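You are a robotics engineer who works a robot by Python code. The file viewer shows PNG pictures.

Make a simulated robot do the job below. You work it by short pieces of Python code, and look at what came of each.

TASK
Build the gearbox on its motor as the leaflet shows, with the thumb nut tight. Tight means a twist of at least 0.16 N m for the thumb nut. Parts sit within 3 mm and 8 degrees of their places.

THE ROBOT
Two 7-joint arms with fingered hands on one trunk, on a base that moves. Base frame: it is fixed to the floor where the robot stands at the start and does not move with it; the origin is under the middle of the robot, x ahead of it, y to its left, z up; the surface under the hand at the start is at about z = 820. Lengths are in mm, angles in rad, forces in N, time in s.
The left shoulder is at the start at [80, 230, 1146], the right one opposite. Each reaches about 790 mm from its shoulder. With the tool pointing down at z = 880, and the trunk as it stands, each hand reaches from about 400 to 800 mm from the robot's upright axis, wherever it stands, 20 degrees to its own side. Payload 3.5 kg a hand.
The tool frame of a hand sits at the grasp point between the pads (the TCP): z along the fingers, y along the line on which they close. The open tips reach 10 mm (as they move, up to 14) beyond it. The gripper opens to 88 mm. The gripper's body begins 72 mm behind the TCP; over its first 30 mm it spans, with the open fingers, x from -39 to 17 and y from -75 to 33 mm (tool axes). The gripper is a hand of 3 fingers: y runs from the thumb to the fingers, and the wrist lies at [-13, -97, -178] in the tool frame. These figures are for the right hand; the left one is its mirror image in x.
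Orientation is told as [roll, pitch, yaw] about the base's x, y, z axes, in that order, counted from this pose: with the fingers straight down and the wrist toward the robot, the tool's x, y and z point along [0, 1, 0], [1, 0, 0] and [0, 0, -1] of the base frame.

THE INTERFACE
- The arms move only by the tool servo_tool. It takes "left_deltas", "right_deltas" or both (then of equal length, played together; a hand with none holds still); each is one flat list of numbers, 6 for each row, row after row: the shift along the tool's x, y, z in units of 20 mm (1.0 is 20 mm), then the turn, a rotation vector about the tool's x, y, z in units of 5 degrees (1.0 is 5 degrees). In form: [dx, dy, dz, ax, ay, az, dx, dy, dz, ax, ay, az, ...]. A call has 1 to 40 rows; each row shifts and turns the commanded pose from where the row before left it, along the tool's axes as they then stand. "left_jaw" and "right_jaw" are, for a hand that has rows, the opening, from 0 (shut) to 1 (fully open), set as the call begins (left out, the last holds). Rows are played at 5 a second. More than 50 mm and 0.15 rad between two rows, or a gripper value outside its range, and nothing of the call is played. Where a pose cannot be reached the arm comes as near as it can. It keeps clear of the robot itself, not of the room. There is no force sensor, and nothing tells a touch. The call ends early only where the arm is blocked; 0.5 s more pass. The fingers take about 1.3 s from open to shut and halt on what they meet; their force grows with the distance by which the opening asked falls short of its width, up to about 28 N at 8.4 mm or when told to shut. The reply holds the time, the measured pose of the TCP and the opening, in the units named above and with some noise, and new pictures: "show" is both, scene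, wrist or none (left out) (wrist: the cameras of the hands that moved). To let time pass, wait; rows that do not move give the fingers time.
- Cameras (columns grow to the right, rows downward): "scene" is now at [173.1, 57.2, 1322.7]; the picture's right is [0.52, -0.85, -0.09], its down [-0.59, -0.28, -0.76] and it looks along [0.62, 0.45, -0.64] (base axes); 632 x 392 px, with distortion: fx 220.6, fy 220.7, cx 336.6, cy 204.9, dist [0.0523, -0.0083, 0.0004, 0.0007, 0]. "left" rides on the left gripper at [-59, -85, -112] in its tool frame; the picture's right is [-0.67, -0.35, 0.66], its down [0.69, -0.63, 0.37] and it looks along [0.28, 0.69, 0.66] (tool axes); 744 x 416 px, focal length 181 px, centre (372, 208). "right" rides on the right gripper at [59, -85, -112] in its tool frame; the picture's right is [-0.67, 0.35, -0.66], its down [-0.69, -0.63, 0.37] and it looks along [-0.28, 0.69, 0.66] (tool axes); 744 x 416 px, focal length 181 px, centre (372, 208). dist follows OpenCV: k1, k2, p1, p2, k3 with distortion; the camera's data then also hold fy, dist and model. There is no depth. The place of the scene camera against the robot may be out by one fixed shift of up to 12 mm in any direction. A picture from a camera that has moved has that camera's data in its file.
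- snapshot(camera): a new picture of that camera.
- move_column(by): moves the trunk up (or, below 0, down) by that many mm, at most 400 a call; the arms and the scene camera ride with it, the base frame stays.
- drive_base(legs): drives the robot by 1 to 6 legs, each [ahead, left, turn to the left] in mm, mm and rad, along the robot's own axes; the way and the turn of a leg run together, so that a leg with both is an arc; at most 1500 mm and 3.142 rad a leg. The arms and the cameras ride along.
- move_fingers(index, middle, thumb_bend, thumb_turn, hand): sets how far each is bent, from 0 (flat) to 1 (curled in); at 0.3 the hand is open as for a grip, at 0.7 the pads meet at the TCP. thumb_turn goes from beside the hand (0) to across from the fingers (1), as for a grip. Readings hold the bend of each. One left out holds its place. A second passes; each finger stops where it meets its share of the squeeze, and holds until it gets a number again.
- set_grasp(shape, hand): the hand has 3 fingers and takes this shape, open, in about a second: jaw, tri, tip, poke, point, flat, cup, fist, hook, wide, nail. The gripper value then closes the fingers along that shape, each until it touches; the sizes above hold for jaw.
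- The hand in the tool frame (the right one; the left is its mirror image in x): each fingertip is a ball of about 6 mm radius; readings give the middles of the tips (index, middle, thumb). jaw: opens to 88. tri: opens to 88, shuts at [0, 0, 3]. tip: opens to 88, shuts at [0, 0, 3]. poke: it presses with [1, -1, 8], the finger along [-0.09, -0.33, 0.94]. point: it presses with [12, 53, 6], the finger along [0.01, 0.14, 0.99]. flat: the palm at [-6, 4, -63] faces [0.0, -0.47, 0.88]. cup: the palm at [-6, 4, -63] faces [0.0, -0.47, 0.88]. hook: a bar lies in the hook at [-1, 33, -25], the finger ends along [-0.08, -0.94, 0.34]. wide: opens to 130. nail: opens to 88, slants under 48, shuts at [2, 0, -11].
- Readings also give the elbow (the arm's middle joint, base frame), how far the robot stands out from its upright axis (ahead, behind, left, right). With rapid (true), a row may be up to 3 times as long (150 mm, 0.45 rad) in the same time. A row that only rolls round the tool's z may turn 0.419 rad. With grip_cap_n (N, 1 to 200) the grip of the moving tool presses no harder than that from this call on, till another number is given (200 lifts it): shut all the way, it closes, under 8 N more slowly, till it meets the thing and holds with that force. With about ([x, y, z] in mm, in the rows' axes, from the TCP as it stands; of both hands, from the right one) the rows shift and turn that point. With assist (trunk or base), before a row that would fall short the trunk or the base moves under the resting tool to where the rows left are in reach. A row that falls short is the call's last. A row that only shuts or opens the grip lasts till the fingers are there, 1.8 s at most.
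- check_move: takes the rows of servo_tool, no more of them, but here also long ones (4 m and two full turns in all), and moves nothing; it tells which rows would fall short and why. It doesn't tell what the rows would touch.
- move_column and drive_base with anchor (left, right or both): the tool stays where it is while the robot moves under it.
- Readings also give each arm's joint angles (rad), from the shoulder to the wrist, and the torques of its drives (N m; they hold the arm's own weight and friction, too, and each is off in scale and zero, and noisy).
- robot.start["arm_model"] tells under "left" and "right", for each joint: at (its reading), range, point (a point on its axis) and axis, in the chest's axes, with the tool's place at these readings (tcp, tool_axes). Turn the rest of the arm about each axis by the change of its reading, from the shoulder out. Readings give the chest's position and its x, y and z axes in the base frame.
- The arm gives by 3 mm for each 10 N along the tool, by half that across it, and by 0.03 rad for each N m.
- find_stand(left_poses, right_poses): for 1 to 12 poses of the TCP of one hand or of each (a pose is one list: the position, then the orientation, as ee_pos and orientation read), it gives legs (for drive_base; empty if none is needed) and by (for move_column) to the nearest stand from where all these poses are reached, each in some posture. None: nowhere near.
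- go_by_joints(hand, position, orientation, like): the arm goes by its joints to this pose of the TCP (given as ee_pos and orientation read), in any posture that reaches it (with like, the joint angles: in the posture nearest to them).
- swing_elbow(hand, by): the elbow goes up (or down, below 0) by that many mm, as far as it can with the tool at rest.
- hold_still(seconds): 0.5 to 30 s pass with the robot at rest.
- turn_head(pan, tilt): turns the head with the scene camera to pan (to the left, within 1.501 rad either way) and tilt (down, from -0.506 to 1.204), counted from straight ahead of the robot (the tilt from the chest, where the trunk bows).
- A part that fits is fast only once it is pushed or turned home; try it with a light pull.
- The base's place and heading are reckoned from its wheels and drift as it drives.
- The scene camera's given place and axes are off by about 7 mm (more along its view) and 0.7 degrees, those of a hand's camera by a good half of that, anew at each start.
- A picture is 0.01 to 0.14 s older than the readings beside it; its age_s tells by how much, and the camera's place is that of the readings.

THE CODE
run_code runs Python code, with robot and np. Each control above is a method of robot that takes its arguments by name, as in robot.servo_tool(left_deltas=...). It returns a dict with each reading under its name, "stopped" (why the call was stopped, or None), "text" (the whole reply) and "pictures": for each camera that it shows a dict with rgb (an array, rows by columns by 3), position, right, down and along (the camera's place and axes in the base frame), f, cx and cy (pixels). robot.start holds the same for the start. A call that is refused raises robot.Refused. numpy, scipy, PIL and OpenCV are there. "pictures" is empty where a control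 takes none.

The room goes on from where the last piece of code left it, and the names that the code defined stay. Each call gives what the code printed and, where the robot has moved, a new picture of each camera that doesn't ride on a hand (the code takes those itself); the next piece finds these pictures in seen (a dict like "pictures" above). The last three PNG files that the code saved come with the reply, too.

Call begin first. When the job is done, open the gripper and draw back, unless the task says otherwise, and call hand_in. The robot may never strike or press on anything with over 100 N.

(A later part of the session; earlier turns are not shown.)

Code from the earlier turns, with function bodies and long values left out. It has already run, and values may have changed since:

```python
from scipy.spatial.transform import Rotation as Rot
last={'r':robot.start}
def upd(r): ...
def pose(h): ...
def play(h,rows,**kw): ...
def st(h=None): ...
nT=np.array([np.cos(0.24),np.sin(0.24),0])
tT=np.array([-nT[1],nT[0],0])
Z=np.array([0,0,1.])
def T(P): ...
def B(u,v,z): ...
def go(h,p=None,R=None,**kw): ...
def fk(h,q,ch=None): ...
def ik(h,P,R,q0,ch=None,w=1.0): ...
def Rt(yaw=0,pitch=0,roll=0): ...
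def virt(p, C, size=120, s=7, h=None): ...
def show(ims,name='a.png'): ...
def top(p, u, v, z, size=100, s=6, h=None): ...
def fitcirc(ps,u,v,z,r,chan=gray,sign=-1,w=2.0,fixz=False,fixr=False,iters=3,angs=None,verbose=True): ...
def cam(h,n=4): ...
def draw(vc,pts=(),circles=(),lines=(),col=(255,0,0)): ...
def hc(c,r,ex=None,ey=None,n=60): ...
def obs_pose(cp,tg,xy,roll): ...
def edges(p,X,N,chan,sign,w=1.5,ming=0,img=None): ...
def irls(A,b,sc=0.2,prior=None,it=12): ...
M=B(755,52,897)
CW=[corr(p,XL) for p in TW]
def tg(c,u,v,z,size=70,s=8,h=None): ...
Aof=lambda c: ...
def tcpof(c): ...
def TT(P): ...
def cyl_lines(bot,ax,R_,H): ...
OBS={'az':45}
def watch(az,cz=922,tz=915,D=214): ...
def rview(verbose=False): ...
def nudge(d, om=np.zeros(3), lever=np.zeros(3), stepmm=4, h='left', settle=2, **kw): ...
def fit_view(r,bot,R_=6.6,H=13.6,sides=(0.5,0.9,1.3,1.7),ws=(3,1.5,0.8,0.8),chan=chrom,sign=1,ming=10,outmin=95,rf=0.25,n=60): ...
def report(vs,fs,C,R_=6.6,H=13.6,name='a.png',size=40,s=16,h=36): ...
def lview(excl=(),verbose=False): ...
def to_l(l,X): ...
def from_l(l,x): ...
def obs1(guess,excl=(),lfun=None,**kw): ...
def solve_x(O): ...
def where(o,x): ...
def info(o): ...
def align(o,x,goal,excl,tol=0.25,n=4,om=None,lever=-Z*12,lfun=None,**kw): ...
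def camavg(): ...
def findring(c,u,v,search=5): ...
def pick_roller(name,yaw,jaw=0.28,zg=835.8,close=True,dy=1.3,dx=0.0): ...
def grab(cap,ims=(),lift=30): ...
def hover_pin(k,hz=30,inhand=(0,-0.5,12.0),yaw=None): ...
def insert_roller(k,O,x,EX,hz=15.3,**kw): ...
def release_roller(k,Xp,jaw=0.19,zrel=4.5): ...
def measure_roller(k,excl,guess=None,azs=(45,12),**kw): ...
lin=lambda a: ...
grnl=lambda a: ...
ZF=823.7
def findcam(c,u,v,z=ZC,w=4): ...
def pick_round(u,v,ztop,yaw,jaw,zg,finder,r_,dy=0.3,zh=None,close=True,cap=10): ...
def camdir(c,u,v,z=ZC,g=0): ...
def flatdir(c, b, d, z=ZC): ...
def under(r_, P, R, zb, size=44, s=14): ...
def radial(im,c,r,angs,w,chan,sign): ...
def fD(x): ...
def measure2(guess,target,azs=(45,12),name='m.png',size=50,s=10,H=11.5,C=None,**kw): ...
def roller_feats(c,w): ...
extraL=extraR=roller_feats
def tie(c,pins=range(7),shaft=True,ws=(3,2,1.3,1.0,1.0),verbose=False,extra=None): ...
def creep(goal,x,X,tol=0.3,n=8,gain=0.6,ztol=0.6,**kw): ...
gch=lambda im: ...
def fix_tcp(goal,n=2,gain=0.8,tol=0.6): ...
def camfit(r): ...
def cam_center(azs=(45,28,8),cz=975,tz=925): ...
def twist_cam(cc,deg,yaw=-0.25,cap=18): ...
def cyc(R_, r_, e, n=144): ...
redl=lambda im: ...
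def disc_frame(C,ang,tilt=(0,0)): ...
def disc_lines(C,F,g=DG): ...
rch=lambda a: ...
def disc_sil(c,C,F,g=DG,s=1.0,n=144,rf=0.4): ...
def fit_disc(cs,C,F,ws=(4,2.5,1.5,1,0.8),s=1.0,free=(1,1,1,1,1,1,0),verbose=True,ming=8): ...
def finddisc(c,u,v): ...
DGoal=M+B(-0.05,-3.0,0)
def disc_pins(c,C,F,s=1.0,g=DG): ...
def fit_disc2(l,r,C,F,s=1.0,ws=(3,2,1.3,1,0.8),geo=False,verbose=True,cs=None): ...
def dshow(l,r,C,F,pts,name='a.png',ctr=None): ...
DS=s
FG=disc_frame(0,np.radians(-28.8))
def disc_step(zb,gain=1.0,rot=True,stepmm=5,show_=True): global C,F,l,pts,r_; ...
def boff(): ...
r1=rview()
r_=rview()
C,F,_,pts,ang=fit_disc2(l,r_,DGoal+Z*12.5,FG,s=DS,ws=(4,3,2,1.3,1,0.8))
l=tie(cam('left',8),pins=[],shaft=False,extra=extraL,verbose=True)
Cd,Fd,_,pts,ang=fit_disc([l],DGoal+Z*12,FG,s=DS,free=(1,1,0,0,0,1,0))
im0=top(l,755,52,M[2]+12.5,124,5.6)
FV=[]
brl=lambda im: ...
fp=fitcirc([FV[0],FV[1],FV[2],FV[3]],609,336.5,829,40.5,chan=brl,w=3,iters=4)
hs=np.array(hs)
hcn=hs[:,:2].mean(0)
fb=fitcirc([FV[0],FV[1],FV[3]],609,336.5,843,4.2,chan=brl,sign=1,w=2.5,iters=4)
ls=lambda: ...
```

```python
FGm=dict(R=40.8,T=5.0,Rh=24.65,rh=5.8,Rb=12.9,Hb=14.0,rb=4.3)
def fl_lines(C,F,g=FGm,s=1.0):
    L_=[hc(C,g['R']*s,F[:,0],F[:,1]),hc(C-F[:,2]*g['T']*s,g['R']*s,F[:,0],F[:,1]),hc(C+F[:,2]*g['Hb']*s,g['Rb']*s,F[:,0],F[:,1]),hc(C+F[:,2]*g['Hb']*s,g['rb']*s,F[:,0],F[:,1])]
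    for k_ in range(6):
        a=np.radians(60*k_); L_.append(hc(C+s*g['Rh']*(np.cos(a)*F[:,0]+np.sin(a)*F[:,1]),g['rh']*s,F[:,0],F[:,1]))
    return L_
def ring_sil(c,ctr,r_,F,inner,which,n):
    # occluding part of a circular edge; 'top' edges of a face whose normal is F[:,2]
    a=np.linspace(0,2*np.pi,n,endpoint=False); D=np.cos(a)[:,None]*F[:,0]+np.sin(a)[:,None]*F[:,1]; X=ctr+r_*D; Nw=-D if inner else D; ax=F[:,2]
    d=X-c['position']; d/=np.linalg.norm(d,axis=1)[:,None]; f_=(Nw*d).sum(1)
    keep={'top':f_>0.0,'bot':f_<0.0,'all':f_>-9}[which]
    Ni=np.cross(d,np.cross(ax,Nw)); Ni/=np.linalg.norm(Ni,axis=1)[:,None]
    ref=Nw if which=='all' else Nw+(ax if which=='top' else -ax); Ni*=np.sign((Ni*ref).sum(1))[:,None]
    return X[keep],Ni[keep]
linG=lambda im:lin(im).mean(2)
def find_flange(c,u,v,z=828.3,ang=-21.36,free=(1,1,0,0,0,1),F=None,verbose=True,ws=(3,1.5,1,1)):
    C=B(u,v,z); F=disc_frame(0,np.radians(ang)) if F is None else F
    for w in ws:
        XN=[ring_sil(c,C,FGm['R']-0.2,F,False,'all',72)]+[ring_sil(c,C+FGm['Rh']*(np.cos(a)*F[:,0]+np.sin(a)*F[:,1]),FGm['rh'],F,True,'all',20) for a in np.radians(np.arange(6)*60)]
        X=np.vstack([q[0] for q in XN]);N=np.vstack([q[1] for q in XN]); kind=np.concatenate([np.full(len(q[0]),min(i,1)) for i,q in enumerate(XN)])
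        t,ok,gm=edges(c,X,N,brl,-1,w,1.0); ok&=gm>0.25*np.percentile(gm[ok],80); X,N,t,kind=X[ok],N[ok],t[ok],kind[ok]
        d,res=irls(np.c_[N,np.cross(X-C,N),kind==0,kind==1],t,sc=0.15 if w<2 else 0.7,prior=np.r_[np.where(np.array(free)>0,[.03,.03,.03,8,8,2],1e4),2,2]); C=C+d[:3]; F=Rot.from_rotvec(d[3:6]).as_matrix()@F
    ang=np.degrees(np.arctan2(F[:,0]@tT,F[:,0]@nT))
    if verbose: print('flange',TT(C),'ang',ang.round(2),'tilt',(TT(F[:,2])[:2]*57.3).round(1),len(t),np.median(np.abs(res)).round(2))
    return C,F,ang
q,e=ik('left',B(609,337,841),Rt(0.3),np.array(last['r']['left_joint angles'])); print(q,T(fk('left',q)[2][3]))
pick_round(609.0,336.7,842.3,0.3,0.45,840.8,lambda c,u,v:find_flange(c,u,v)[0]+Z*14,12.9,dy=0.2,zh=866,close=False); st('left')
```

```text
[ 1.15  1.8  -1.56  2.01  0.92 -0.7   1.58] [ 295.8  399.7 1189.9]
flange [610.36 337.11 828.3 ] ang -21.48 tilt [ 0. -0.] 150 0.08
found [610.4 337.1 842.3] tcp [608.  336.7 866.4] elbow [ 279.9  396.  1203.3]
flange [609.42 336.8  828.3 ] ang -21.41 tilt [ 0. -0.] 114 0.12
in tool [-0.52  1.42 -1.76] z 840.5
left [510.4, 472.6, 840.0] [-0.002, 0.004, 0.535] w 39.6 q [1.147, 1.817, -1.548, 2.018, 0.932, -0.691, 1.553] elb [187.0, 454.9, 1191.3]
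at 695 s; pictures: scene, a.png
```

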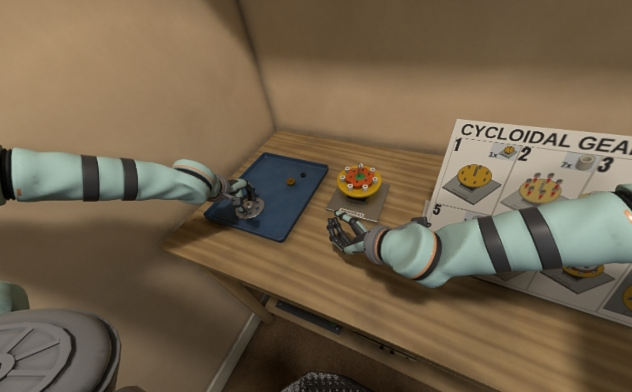

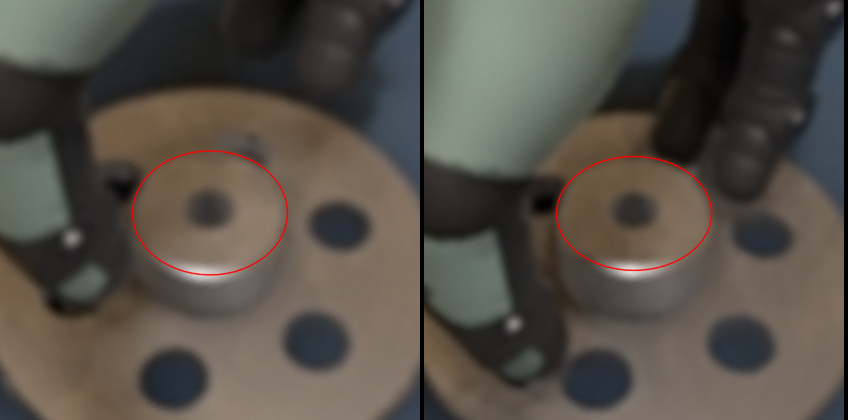

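```python
nudge(Rt(0.3)[:,1]*1.0+Z*0.3,settle=3)
play('left',[[0]*6],left_jaw=0,grip_cap_n=16); upd(robot.hold_still(seconds=0.5)); print(last['r']['left_gripper_width'],last['r']['left_fingertips'])
nudge(Z*30,stepmm=5); c=camavg(); P,R=tcpof(c); print(last['r']['left_gripper_width'],last['r']['left_fingertips'])
Cf,Ff,ang=find_flange(c,*TT(P)[:2],z=P[2]-12.3,free=(1,1,1,1,1,1),ws=(4,3,1.5,1,1)); print(R.T@(Cf-P),last['r']['left_orientation'])
show([draw(virt(c,Cf,110,7),lines=fl_lines(Cf,Ff),col=(0,255,255))])
```

```text
17.8 [[-6.7, 14.4, 2.8], [8.2, 13.6, 3.4], [0.5, -17.2, 1.7]]
17.7 [[-6.7, 14.4, 2.8], [8.2, 13.6, 3.4], [0.5, -17.2, 1.7]]
flange [611.64 337.45 858.4 ] ang -23.7 tilt [0.7 0.1] 115 0.12
[ 0.71  0.44 12.58] [-0.002, 0.004, 0.535]
at 700 s; pictures: scene, a.png
```

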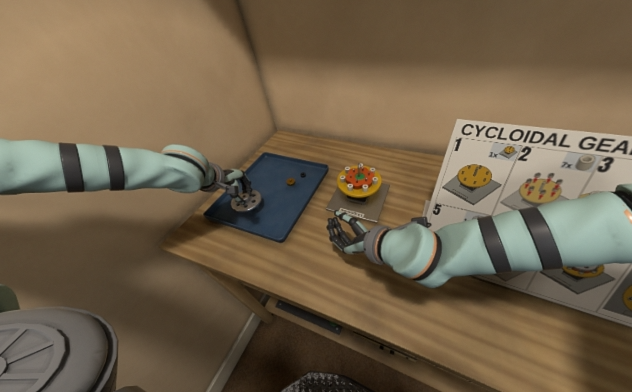

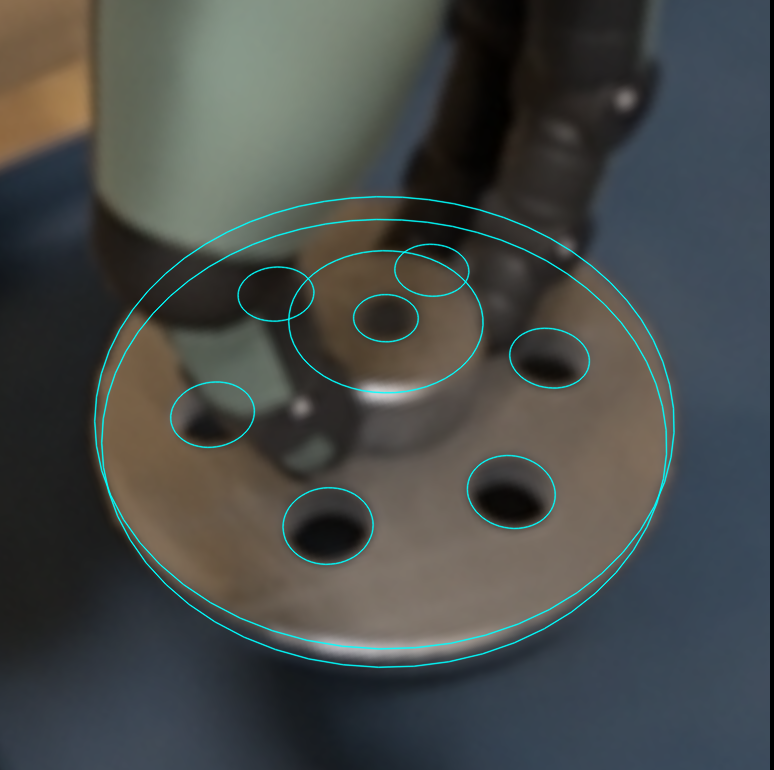

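```python
FY=np.radians(-18.5)
go('left',B(660,300,930),Rt(0.2),step=15); go('left',B(730,190,1000),Rt(FY),step=20)
go('left',M+Z*100-B(1.2,1.8,0),Rt(FY),step=20); go('left',M+Z*80-B(1.2,1.8,0),Rt(FY),step=8)
WK=dict(cz=948,tz=930); watch(45,**WK); upd(robot.hold_still(seconds=0.5)); print(last['r']['left_gripper_width'],last['r']['left_fingertips'])
l=lview(verbose=True); r_=rview(True); P,R=tcpof(l)
Cf,Ff,ang=find_flange(l,*TT(P)[:2],z=P[2]-12.5,ang=-59.1,free=(1,1,1,1,1,1),ws=(3,2,1.5,1,1))
show([virt(r_,M+Z*40,130,6.5,110),draw(virt(l,M+Z*40,150,4.8),lines=fl_lines(Cf,Ff),col=(0,255,255))])
```

```text
17.6 [[-6.7, 14.4, 2.8], [8.2, 13.6, 3.4], [0.2, -16.5, 2.5]]
tie left [2.  2.  0.1] [ 0.08 -0.05  0.  ] bias [-0.01 -0.26  0.34  0.  ] 178 inl 168 0.1
tie right [-0.2 -1.6  0. ] [ 0.21 -0.16 -0.05] bias [-0.    0.    0.    0.19] 170 inl 118 0.16
flange [755.54  53.71 962.55] ang -53.48 tilt [-7.1 -0.2] 50 0.2
at 708 s; pictures: scene, a.png
```

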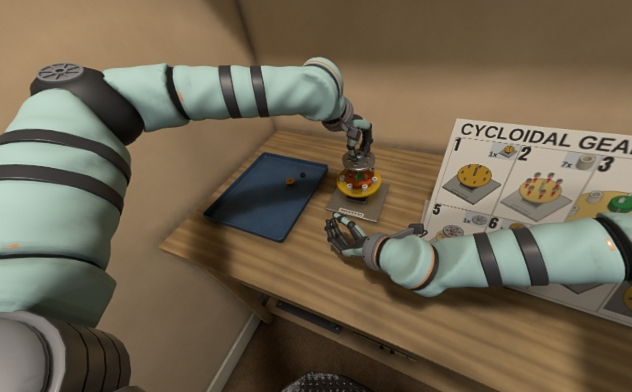

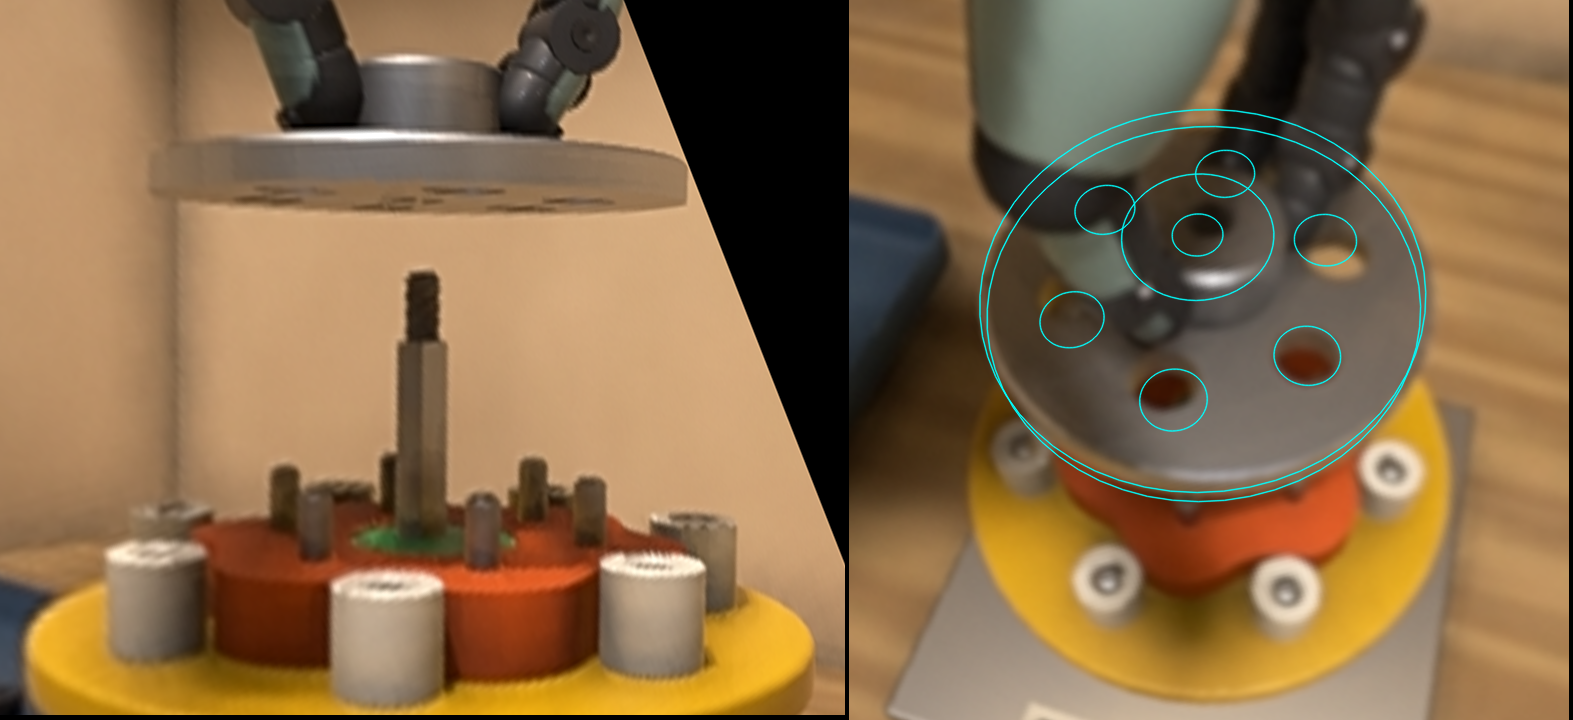

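```python
Cf0,Ff0,_=find_flange(c,611.6,337.4,z=858.4,ang=-23.7,free=(1,1,1,1,1,1),ws=(1.5,1,1))
xf=to_l(c,Cf0); Ffl=Aof(c).T@Ff0
def fl_pose(l): return from_l(l,xf),Aof(l)@Ffl
def obsP(az,cz=925,D=214,roll=2.5,xy=(-1.08,0.1),tz=915):
    cp=B(755-D*np.cos(np.radians(az)),52-D*np.sin(np.radians(az)),cz)
    return obs_pose(cp,B(755,52,tz),xy,roll)
Cf,Ff=fl_pose(l); print(TT(Cf-M),np.degrees(np.arctan2(Ff[:,0]@tT,Ff[:,0]@nT)))
nudge(B(0,0,-4))
WK=dict(cz=952,tz=932)
FK=dict(R_=39.8,rf=0.5,sides=(1,1.7,2.4,3.1,3.8,4.5),H=6.2,outmin=90)
O,x=measure2(M+Z*57,M,azs=(43,12),size=100,s=5.4,**FK)
l=O[-1]['l']; Cf,Ff=fl_pose(l); print(TT(Cf-M),np.degrees(np.arctan2(Ff[:,0]@tT,Ff[:,0]@nT)))
show([draw(virt(l,Cf,110,7),lines=fl_lines(Cf,Ff),col=(0,255,255))],'b.png')
```

```text
flange [611.65 337.45 858.39] ang -23.7 tilt [0.7 0.1] 115 0.12
[ 0.46  0.4  67.54] -59.045365321093605
miss [0.25, 0.2, 0.07] [(1.5, 39.8, 0, 12), (0.9, 40.31, 12, 12), (1.4, 39.78, 0, 12)] off [ 0.07  0.86 58.47] in tool [-0.19 -0.54 16.13]
[ 1.26  1.48 62.05] -58.99416014554396
at 713 s; pictures: scene, m.png, b.png
```

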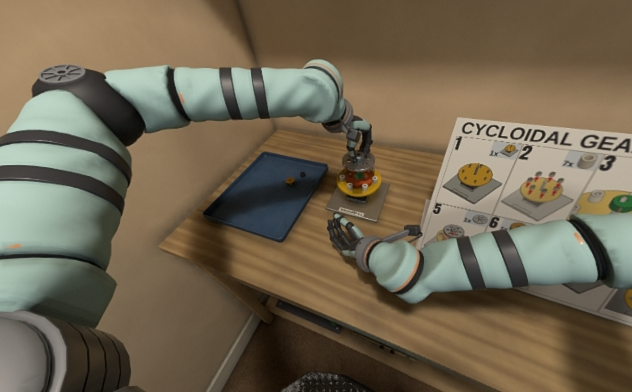

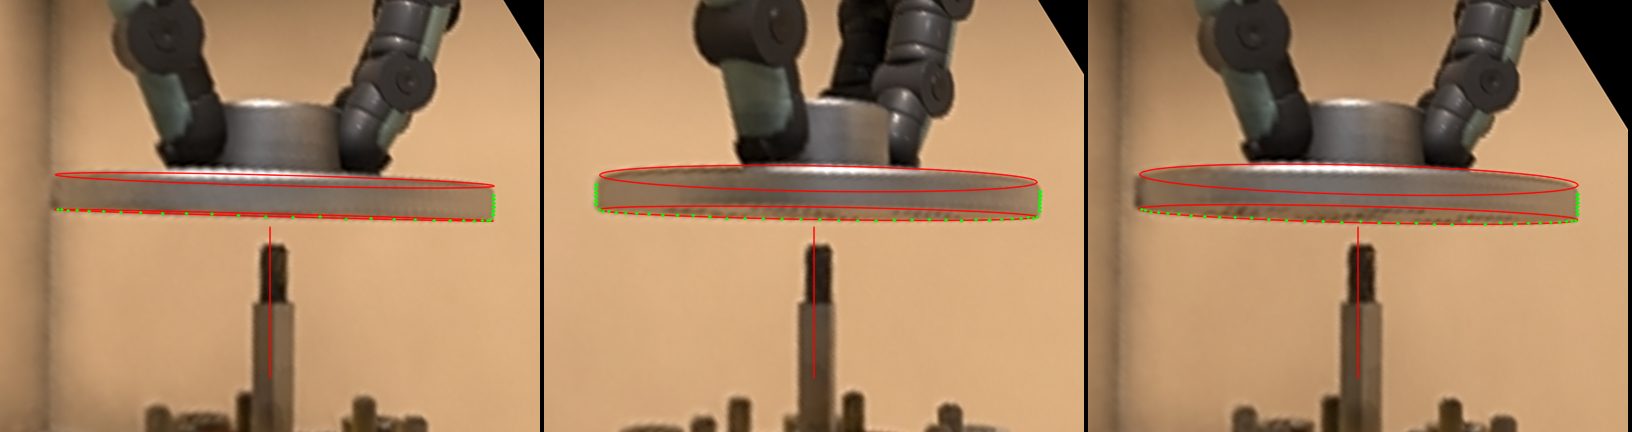

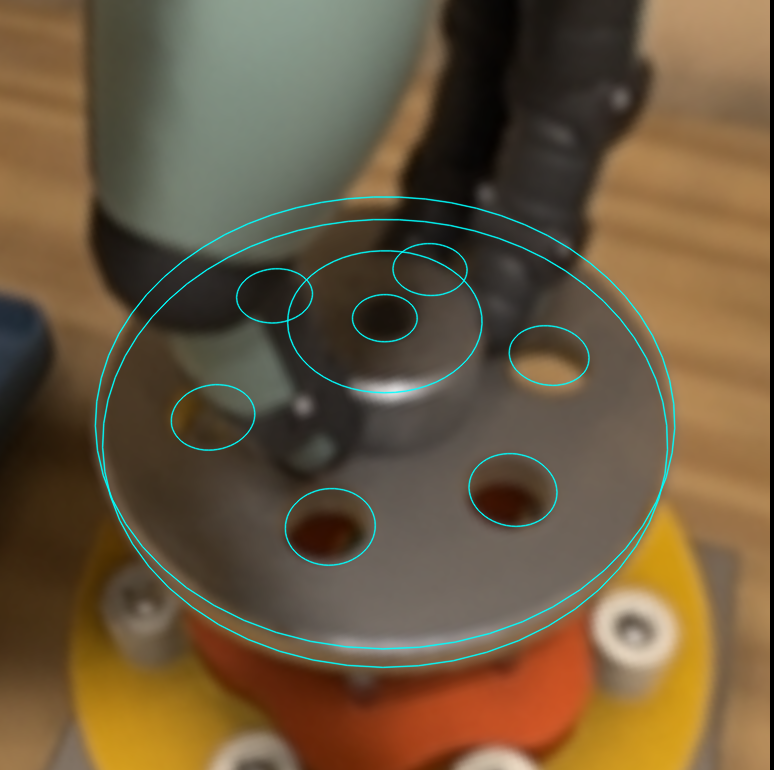

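```python
FK['R_']=40.3
o=O[-1]; X,_=where(o,x); om=np.cross(B(0.55,-0.83,0)*np.radians(1.25),Z)+Z*np.radians(0.8)
nudge(M+Z*56-X,om=om,lever=-Z*18,settle=3)
O,x=measure2(M+Z*56,M,azs=(10,37),size=100,s=5.4,**FK)
o=O[-1]; X,_=where(o,x)
o2,X=creep(M+Z*55,x,X,tol=0.45,n=5,gain=0.7,ztol=1.0,**FK)
C=M+Z*48; ims=[]
for dz in (3,4,4):
    e=M-X; e[2]=0
    nudge(-Z*dz+0.6*e,stepmm=2); o=obs1(X-Z*dz,(),**FK); X,dd=where(o,x); print(TT(X-M),round(dd,2),info(o)); ims.append(virt(o['r'],C,100,5.4,60))
    if dd>1.5: break
show(ims)
```

```text
miss [0.45, 0.27, 0.6] [(-0.0, 40.47, 12, 12), (-0.1, 40.44, 12, 12), (-0.5, 40.38, 12, 12)] off [-2.37 -1.27 56.73] in tool [-1.24 -2.13 16.58]
  creep [-0.97  0.02  0.62] 0.18 (-0.5, 39.98, 12, 12)
  creep [-0.    0.02  0.44] 0.43 (-0.5, 39.97, 12, 12)
[-0.    1.12 52.77] 0.28 (-0.5, 40.1, 0, 12)
[-0.41 -1.07 49.03] 0.56 (-0.5, 40.0, 12, 12)
[ 1.17  0.79 44.71] 0.31 (-0.4, 39.99, 0, 12)
at 725 s; pictures: scene, m.png, a.png
```

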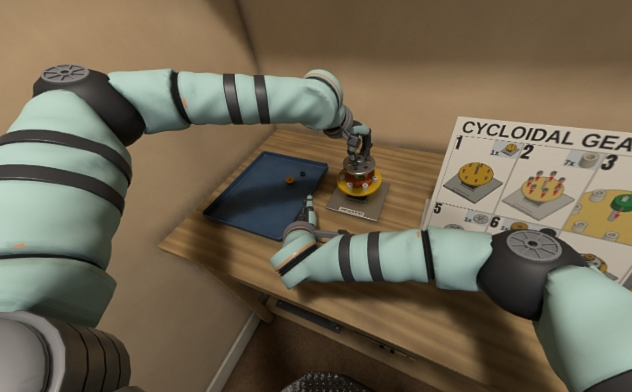

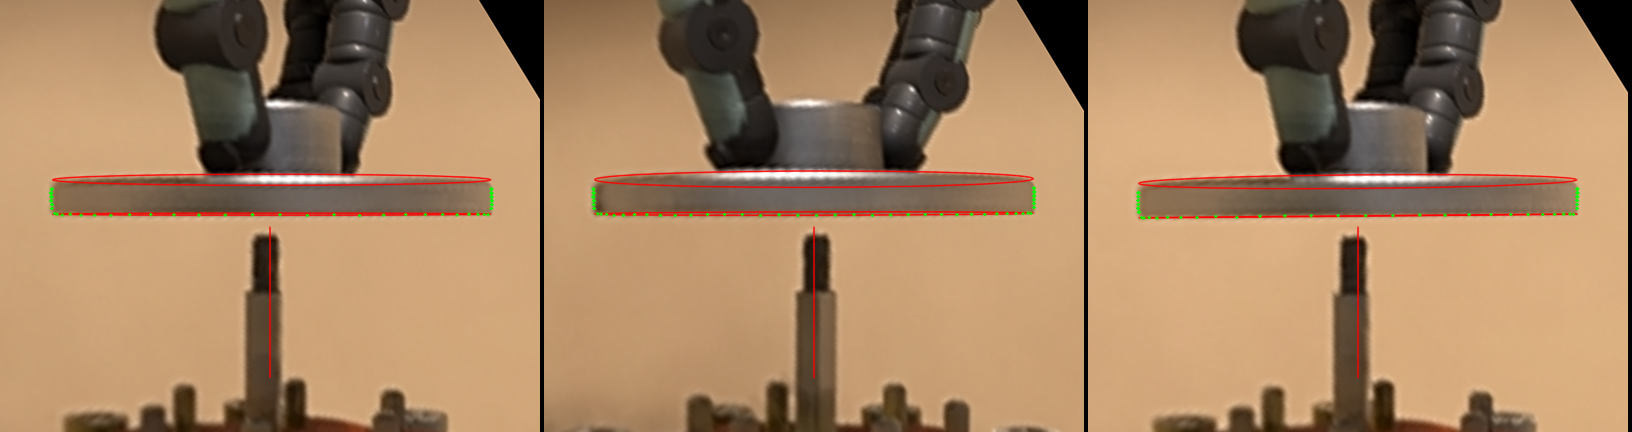

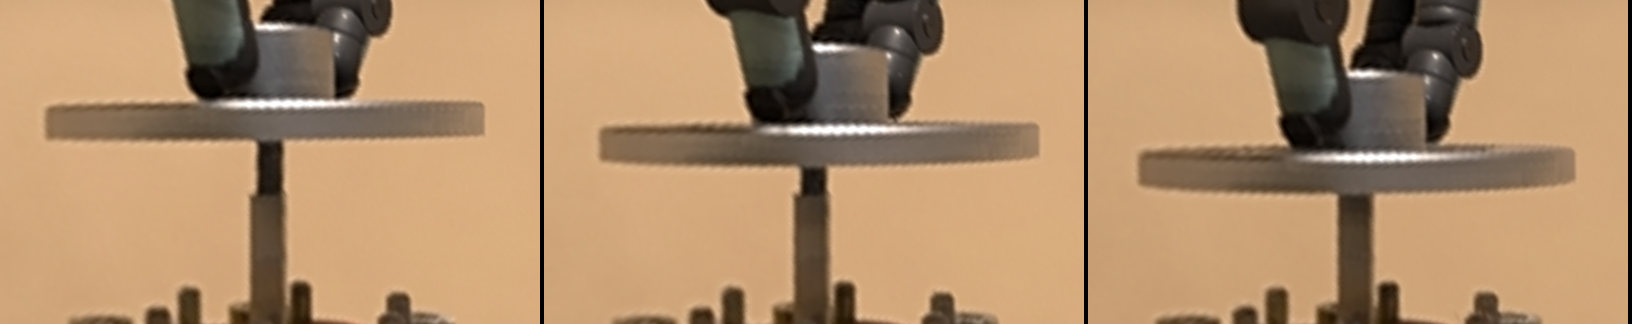

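```python
FK['R_']=40.0; watch(14,cz=942,tz=928); o=obs1(X,(),**FK); X,dd=where(o,x); print(TT(X-M),dd,info(o))
o2,X=creep(M+Z*43.0,x,X,tol=0.3,n=8,gain=0.55,ztol=0.7,**FK)
ims=[]
for dz in (1.5,1.5,2):
    z0=X[2]; nudge(-Z*dz,stepmm=0.75); o=obs1(X-Z*dz,(),**FK); X,dd=where(o,x); print(TT(X-M),TT(from_l(o['l'],x)-M),info(o)); ims.append(virt(o['r'],M+Z*42,100,5.4,60))
    if abs(o['f']['roll'])>2: break
show(ims)
```

```text
[ 0.84  0.62 44.76] 0.3654032592713787 (-0.4, 39.97, 12, 12)
  creep [ 0.8  -0.34  0.81] 0.11 (-0.3, 39.89, 12, 12)
  creep [ 0.07 -0.02 -0.21] 0.3 (-0.3, 39.98, 12, 12)
[ 0.21 -0.09 41.53] [ 0.18  0.02 41.78] (-0.4, 39.9, 12, 12)
[-0.12 -0.53 40.43] [-0.06 -0.77 40.24] (1.1, 39.99, 12, 12)
[-0.1  -0.31 37.95] [-0.01 -0.64 38.16] (0.9, 39.9, 12, 12)
at 731 s; pictures: scene, a.png
```

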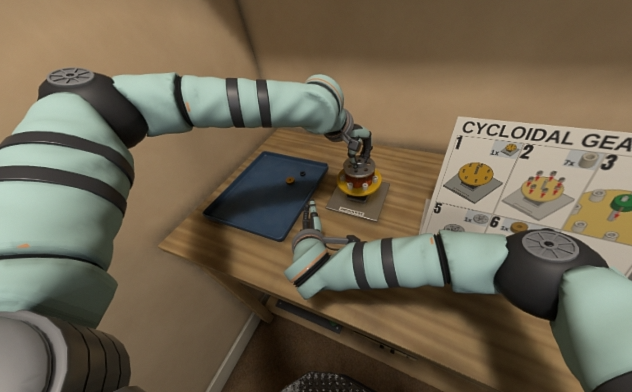

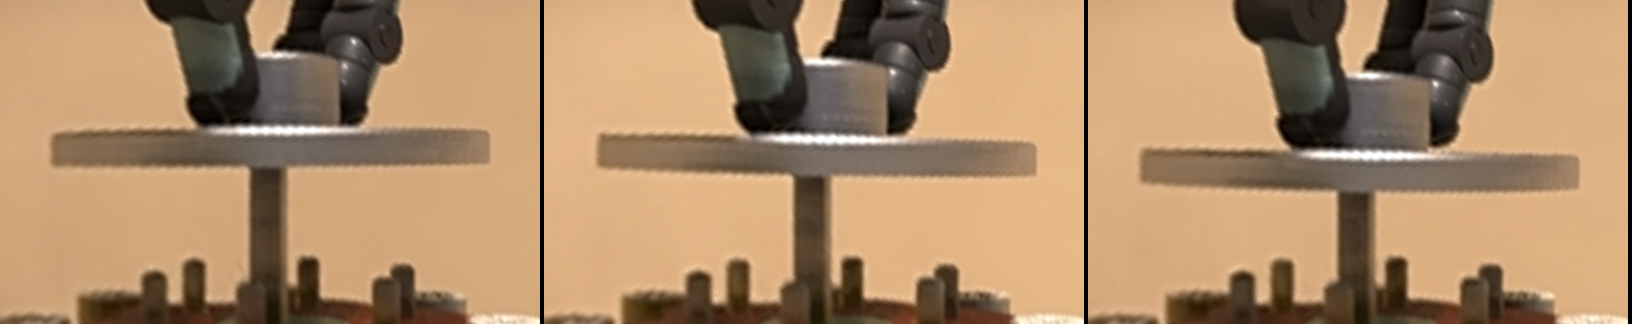

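```python
Xl=from_l(o['l'],x); ims=[]
for zt in (33,28,24.5):
    e=M+Z*zt-Xl; e[:2]*=0.5; nudge(e,stepmm=1.5); l=lview(); Xl=from_l(l,x); r2=rview(); f_=fit_view(r2,Xl,**FK); print(TT(Xl-M),TT(f_['bot']-M),round(f_['roll'],1),last['r']['left_fingertips'])
    ims.append(virt(r2,M+Z*28,100,5.4,60))
    if Xl[2]-M[2]>zt+2.5: break
Cf,Ff=fl_pose(l); print(TT(Cf-M),np.degrees(np.arctan2(Ff[:,0]@tT,Ff[:,0]@nT)))
show(ims); show([draw(virt(l,Cf,110,7),lines=fl_lines(Cf,Ff),col=(0,255,255))],'b.png')
```

```text
[-0.61 -0.75 33.08] [-0.65 -0.57 33.02] 0.7 [[-7.0, 13.6, 3.6], [7.1, 14.0, 2.5], [-1.1, -15.8, 2.2]]
[-0.24  0.02 28.17] [-0.23  0.01 28.32] 0.0 [[-7.0, 13.6, 3.6], [7.1, 14.0, 2.5], [-1.1, -15.8, 2.2]]
[-0.25 -0.5  24.43] [-0.26 -0.38 24.6 ] -0.2 [[-7.0, 13.6, 3.6], [7.1, 14.0, 2.5], [0.3, -16.6, 1.6]]
[ 2.76  0.69 28.42] -58.0151581493766
at 735 s; pictures: scene, a.png, b.png
```

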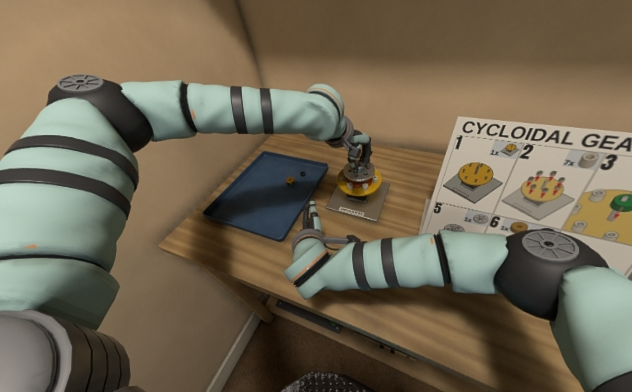

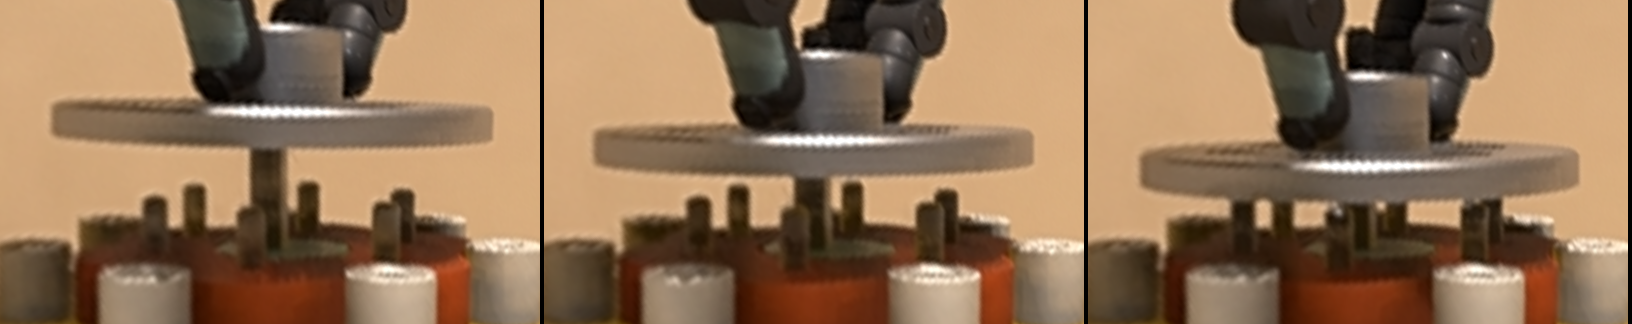

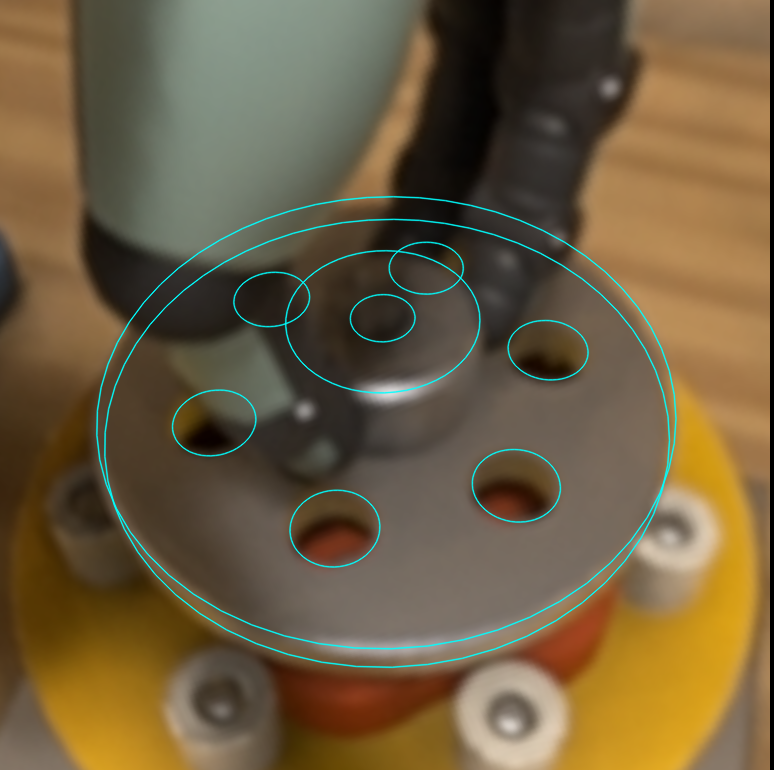

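```python
ims=[]
nudge([0,0,0],om=Z*np.radians(-0.5))
for zt in (22,19.5,16.5,14.2):
    e=M+Z*zt-Xl; e[:2]*=0.5; nudge(e,stepmm=1.2); l=lview(); Xl=from_l(l,x); r2=rview(); print(TT(Xl-M),last['r']['left_fingertips'])
    ims.append(draw(virt(r2,M+Z*22,100,4.2,70),lines=cyl_lines(Xl,Z,40,6.2)))
    if Xl[2]-M[2]>zt+1.8: break
show(ims); show([virt(l,M+Z*22,110,7)],'b.png')
```

```text
[-0.56 -0.43 22.56] [[-7.5, 13.2, 3.3], [7.1, 14.0, 2.5], [0.8, -17.5, 1.6]]
[-0.23  0.05 20.4 ] [[-7.5, 13.2, 3.3], [7.9, 13.3, 2.9], [0.5, -17.0, 1.8]]
[ 0.1  -0.77 15.85] [[-7.5, 13.2, 3.3], [7.9, 13.3, 2.9], [0.2, -17.4, 1.8]]
[-0.17 -0.61 14.62] [[-7.5, 13.2, 3.3], [7.4, 14.7, 4.1], [1.1, -17.1, 2.9]]
at 740 s; pictures: scene, a.png, b.png
```

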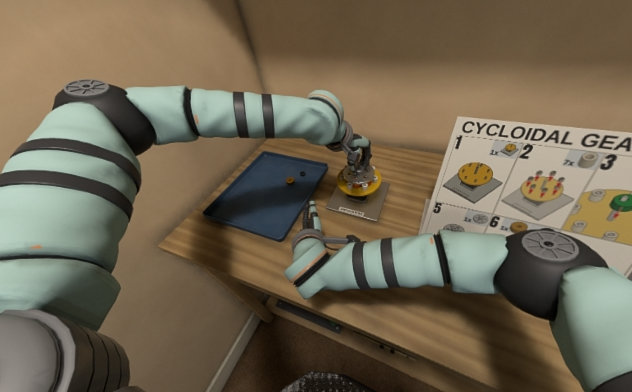

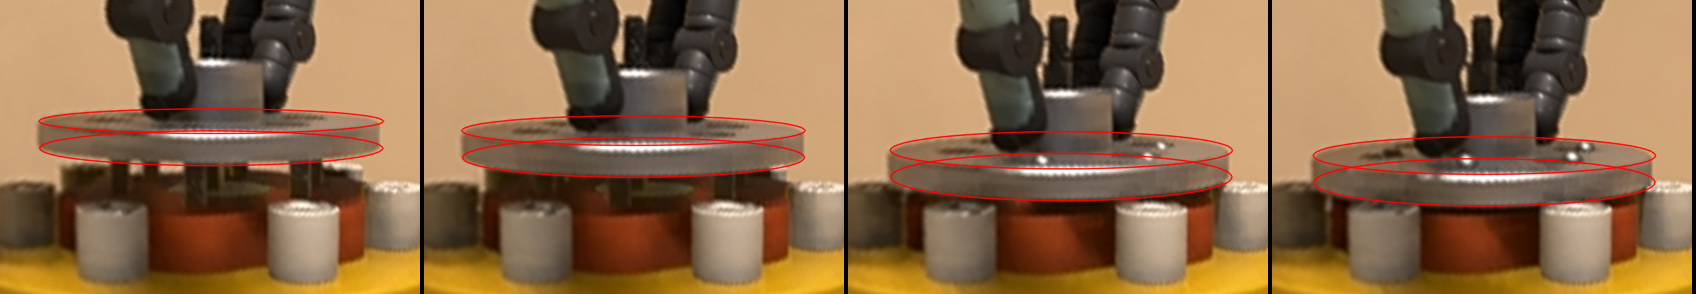

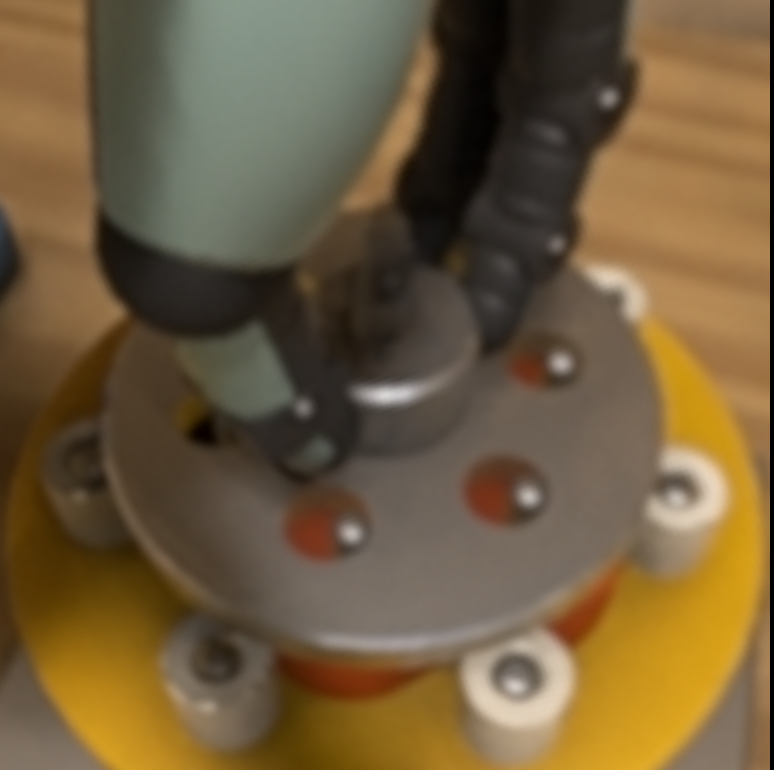

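```python
import inspect
st()
print(T(pose('left')[0]), T(pose('right')[0]))
r=rview(); l=cam('left',4)
print(WK,FK,OBS)
show([virt(r,M+Z*25,110,7),virt(l,M+Z*25,110,7)])
```

```text
left [722.9, 228.6, 926.3] [-0.014, -0.015, -0.072] w 16.4 q [1.614, 1.157, -1.485, 1.749, 1.442, -0.965, 1.107] elb [382.9, 403.4, 1166.0]
right [574.7, 269.6, 899.6] [-2.108, 1.199, 1.739] w 7.4 q [1.604, -0.047, -1.627, 1.461, 0.506, -1.351, -0.679] elb [548.4, -113.5, 1054.4]
[756.5  50.2 926.3] [622.3 125.3 899.6]
{'cz': 952, 'tz': 932} {'R_': 40.0, 'rf': 0.5, 'sides': (1, 1.7, 2.4, 3.1, 3.8, 4.5), 'H': 6.2, 'outmin': 90} {'az': 14}
at 740 s; pictures: a.png
```

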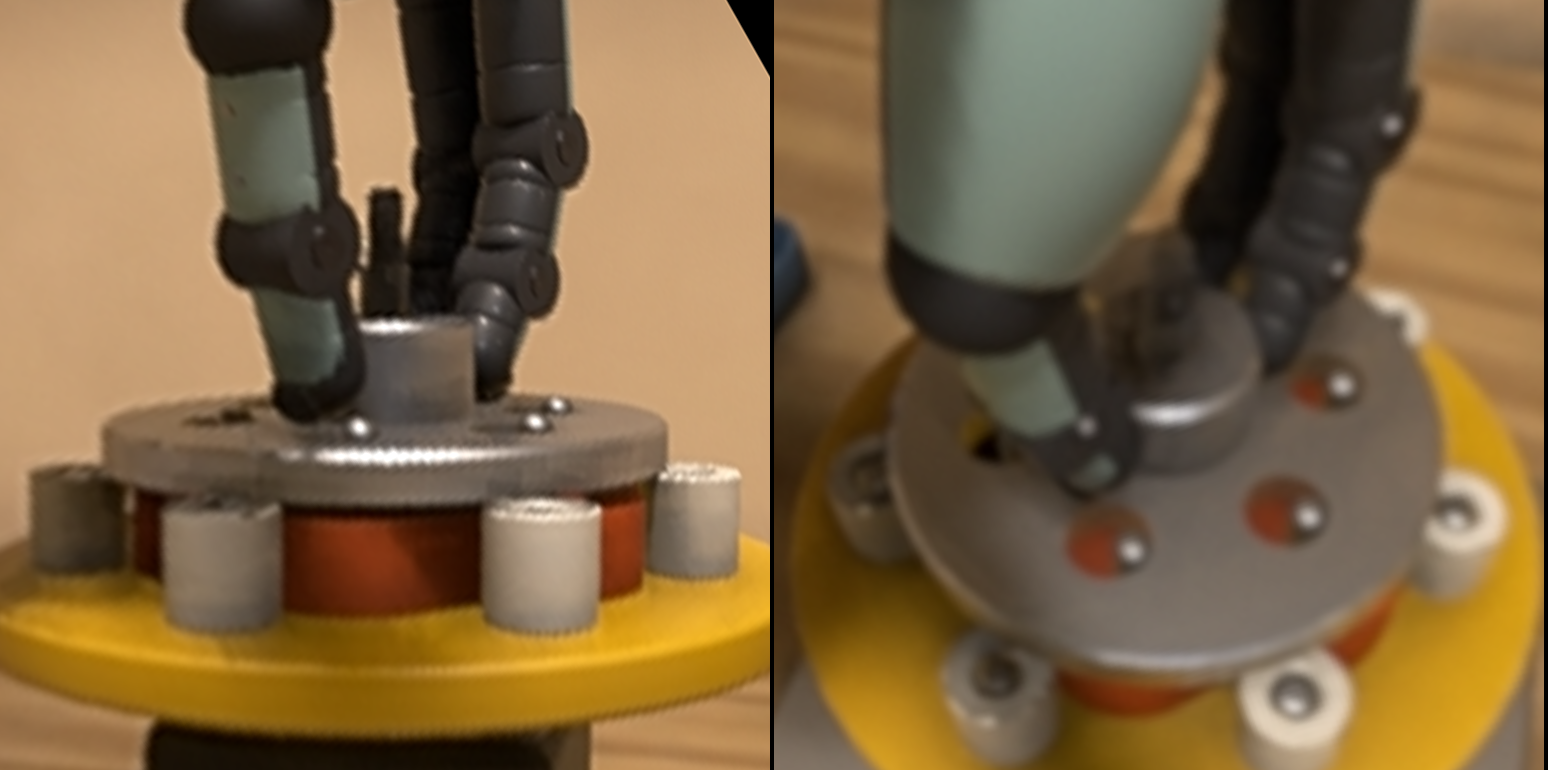

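```python
f0=fit_view(r,M+Z*14.5,**FK); print(TT(f0['bot']-M),f0['roll'])
for k in range(2):
    nudge(-Z*1.2,settle=3); r=rview(); f1=fit_view(r,M+Z*14.0,**FK); print(T(pose('left')[0]),TT(f1['bot']-M),f1['roll'],f1['R'],last['r']['left_gripper_width'])
l=cam('left',4)
show([virt(r,M+Z*25,110,7),virt(l,M+Z*25,110,7)])
```

```text
[-0.27  0.03 12.67] 1.1870403713947113
[755.8  51.  925.6] [-0.26  0.2  12.54] 0.8682559696792725 39.86863663314201 15.3
[755.8  51.  925.6] [-0.25  0.17 12.59] 0.8847294482573644 39.906179492305014 15.0
at 742 s; pictures: scene, a.png
```

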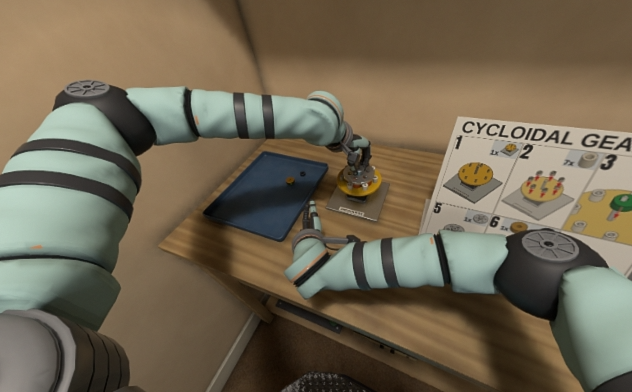

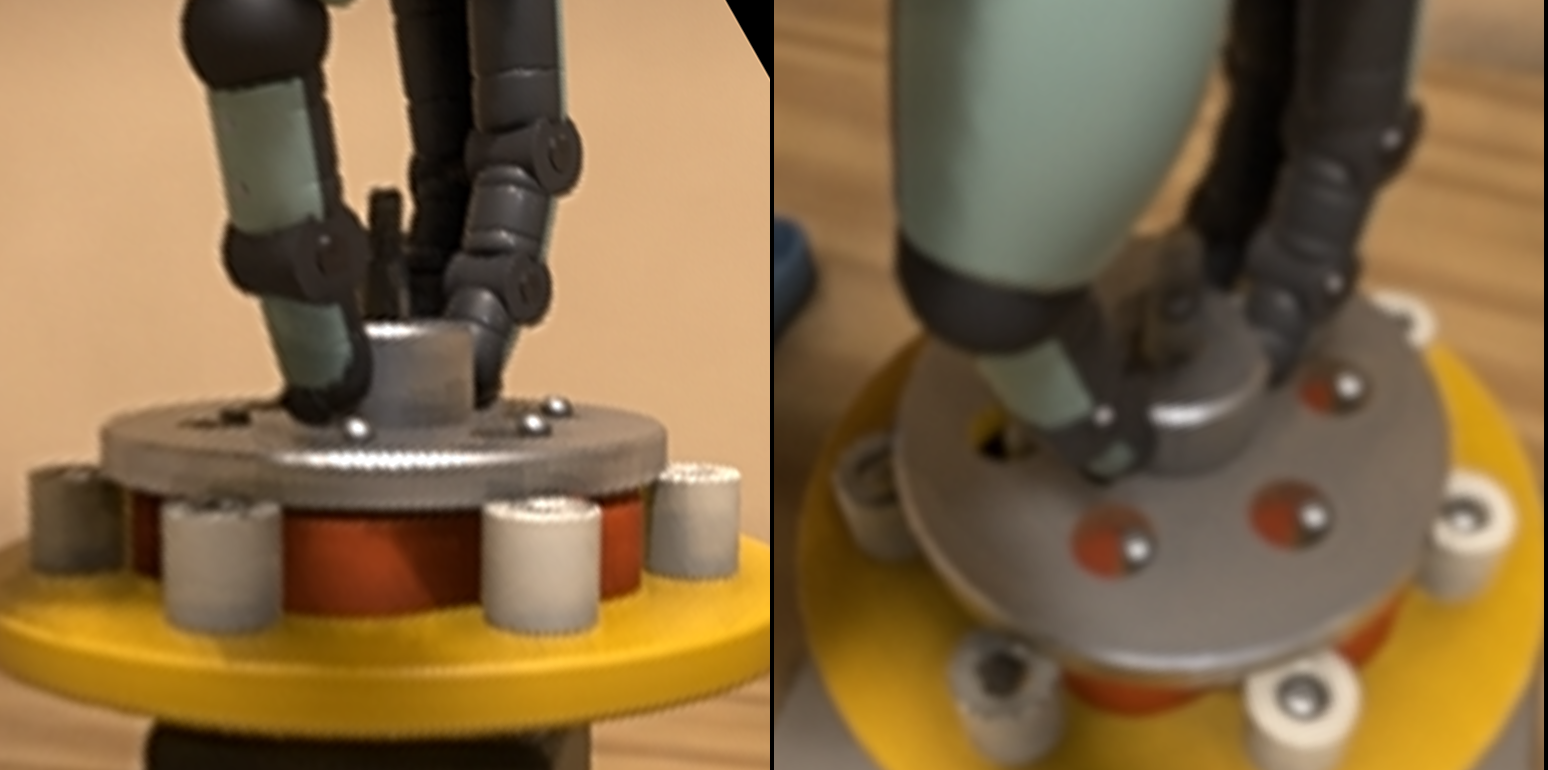

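```python
nudge(Z*1.5,settle=2)
play('left',[[0]*6]*3,left_jaw=0.38)
print(last['r']['left_gripper_width'])
nudge(Z*65,stepmm=8)
r=rview(); l=cam('left',4); f1=fit_view(r,M+Z*14.0,**FK); print(T(pose('left')[0]),TT(f1['bot']-M),f1['roll'],f1['R'])
vc=virt(r,M+Z*28,100,9,70)
show([draw(vc,lines=[hc(M+Z*14,40),hc(M+Z*20.2,40),hc(M+Z*33.5,12),hc(M+Z*42,4),hc(M+Z*53,2.7)]),virt(l,M+Z*25,110,6)])
show([vc],'b.png')
```

```text
34.1
[755.4  49.7 990.1] [-0.19  0.2  12.89] 0.677987872854968 39.871953483432975
at 746 s; pictures: scene, a.png, b.png
```

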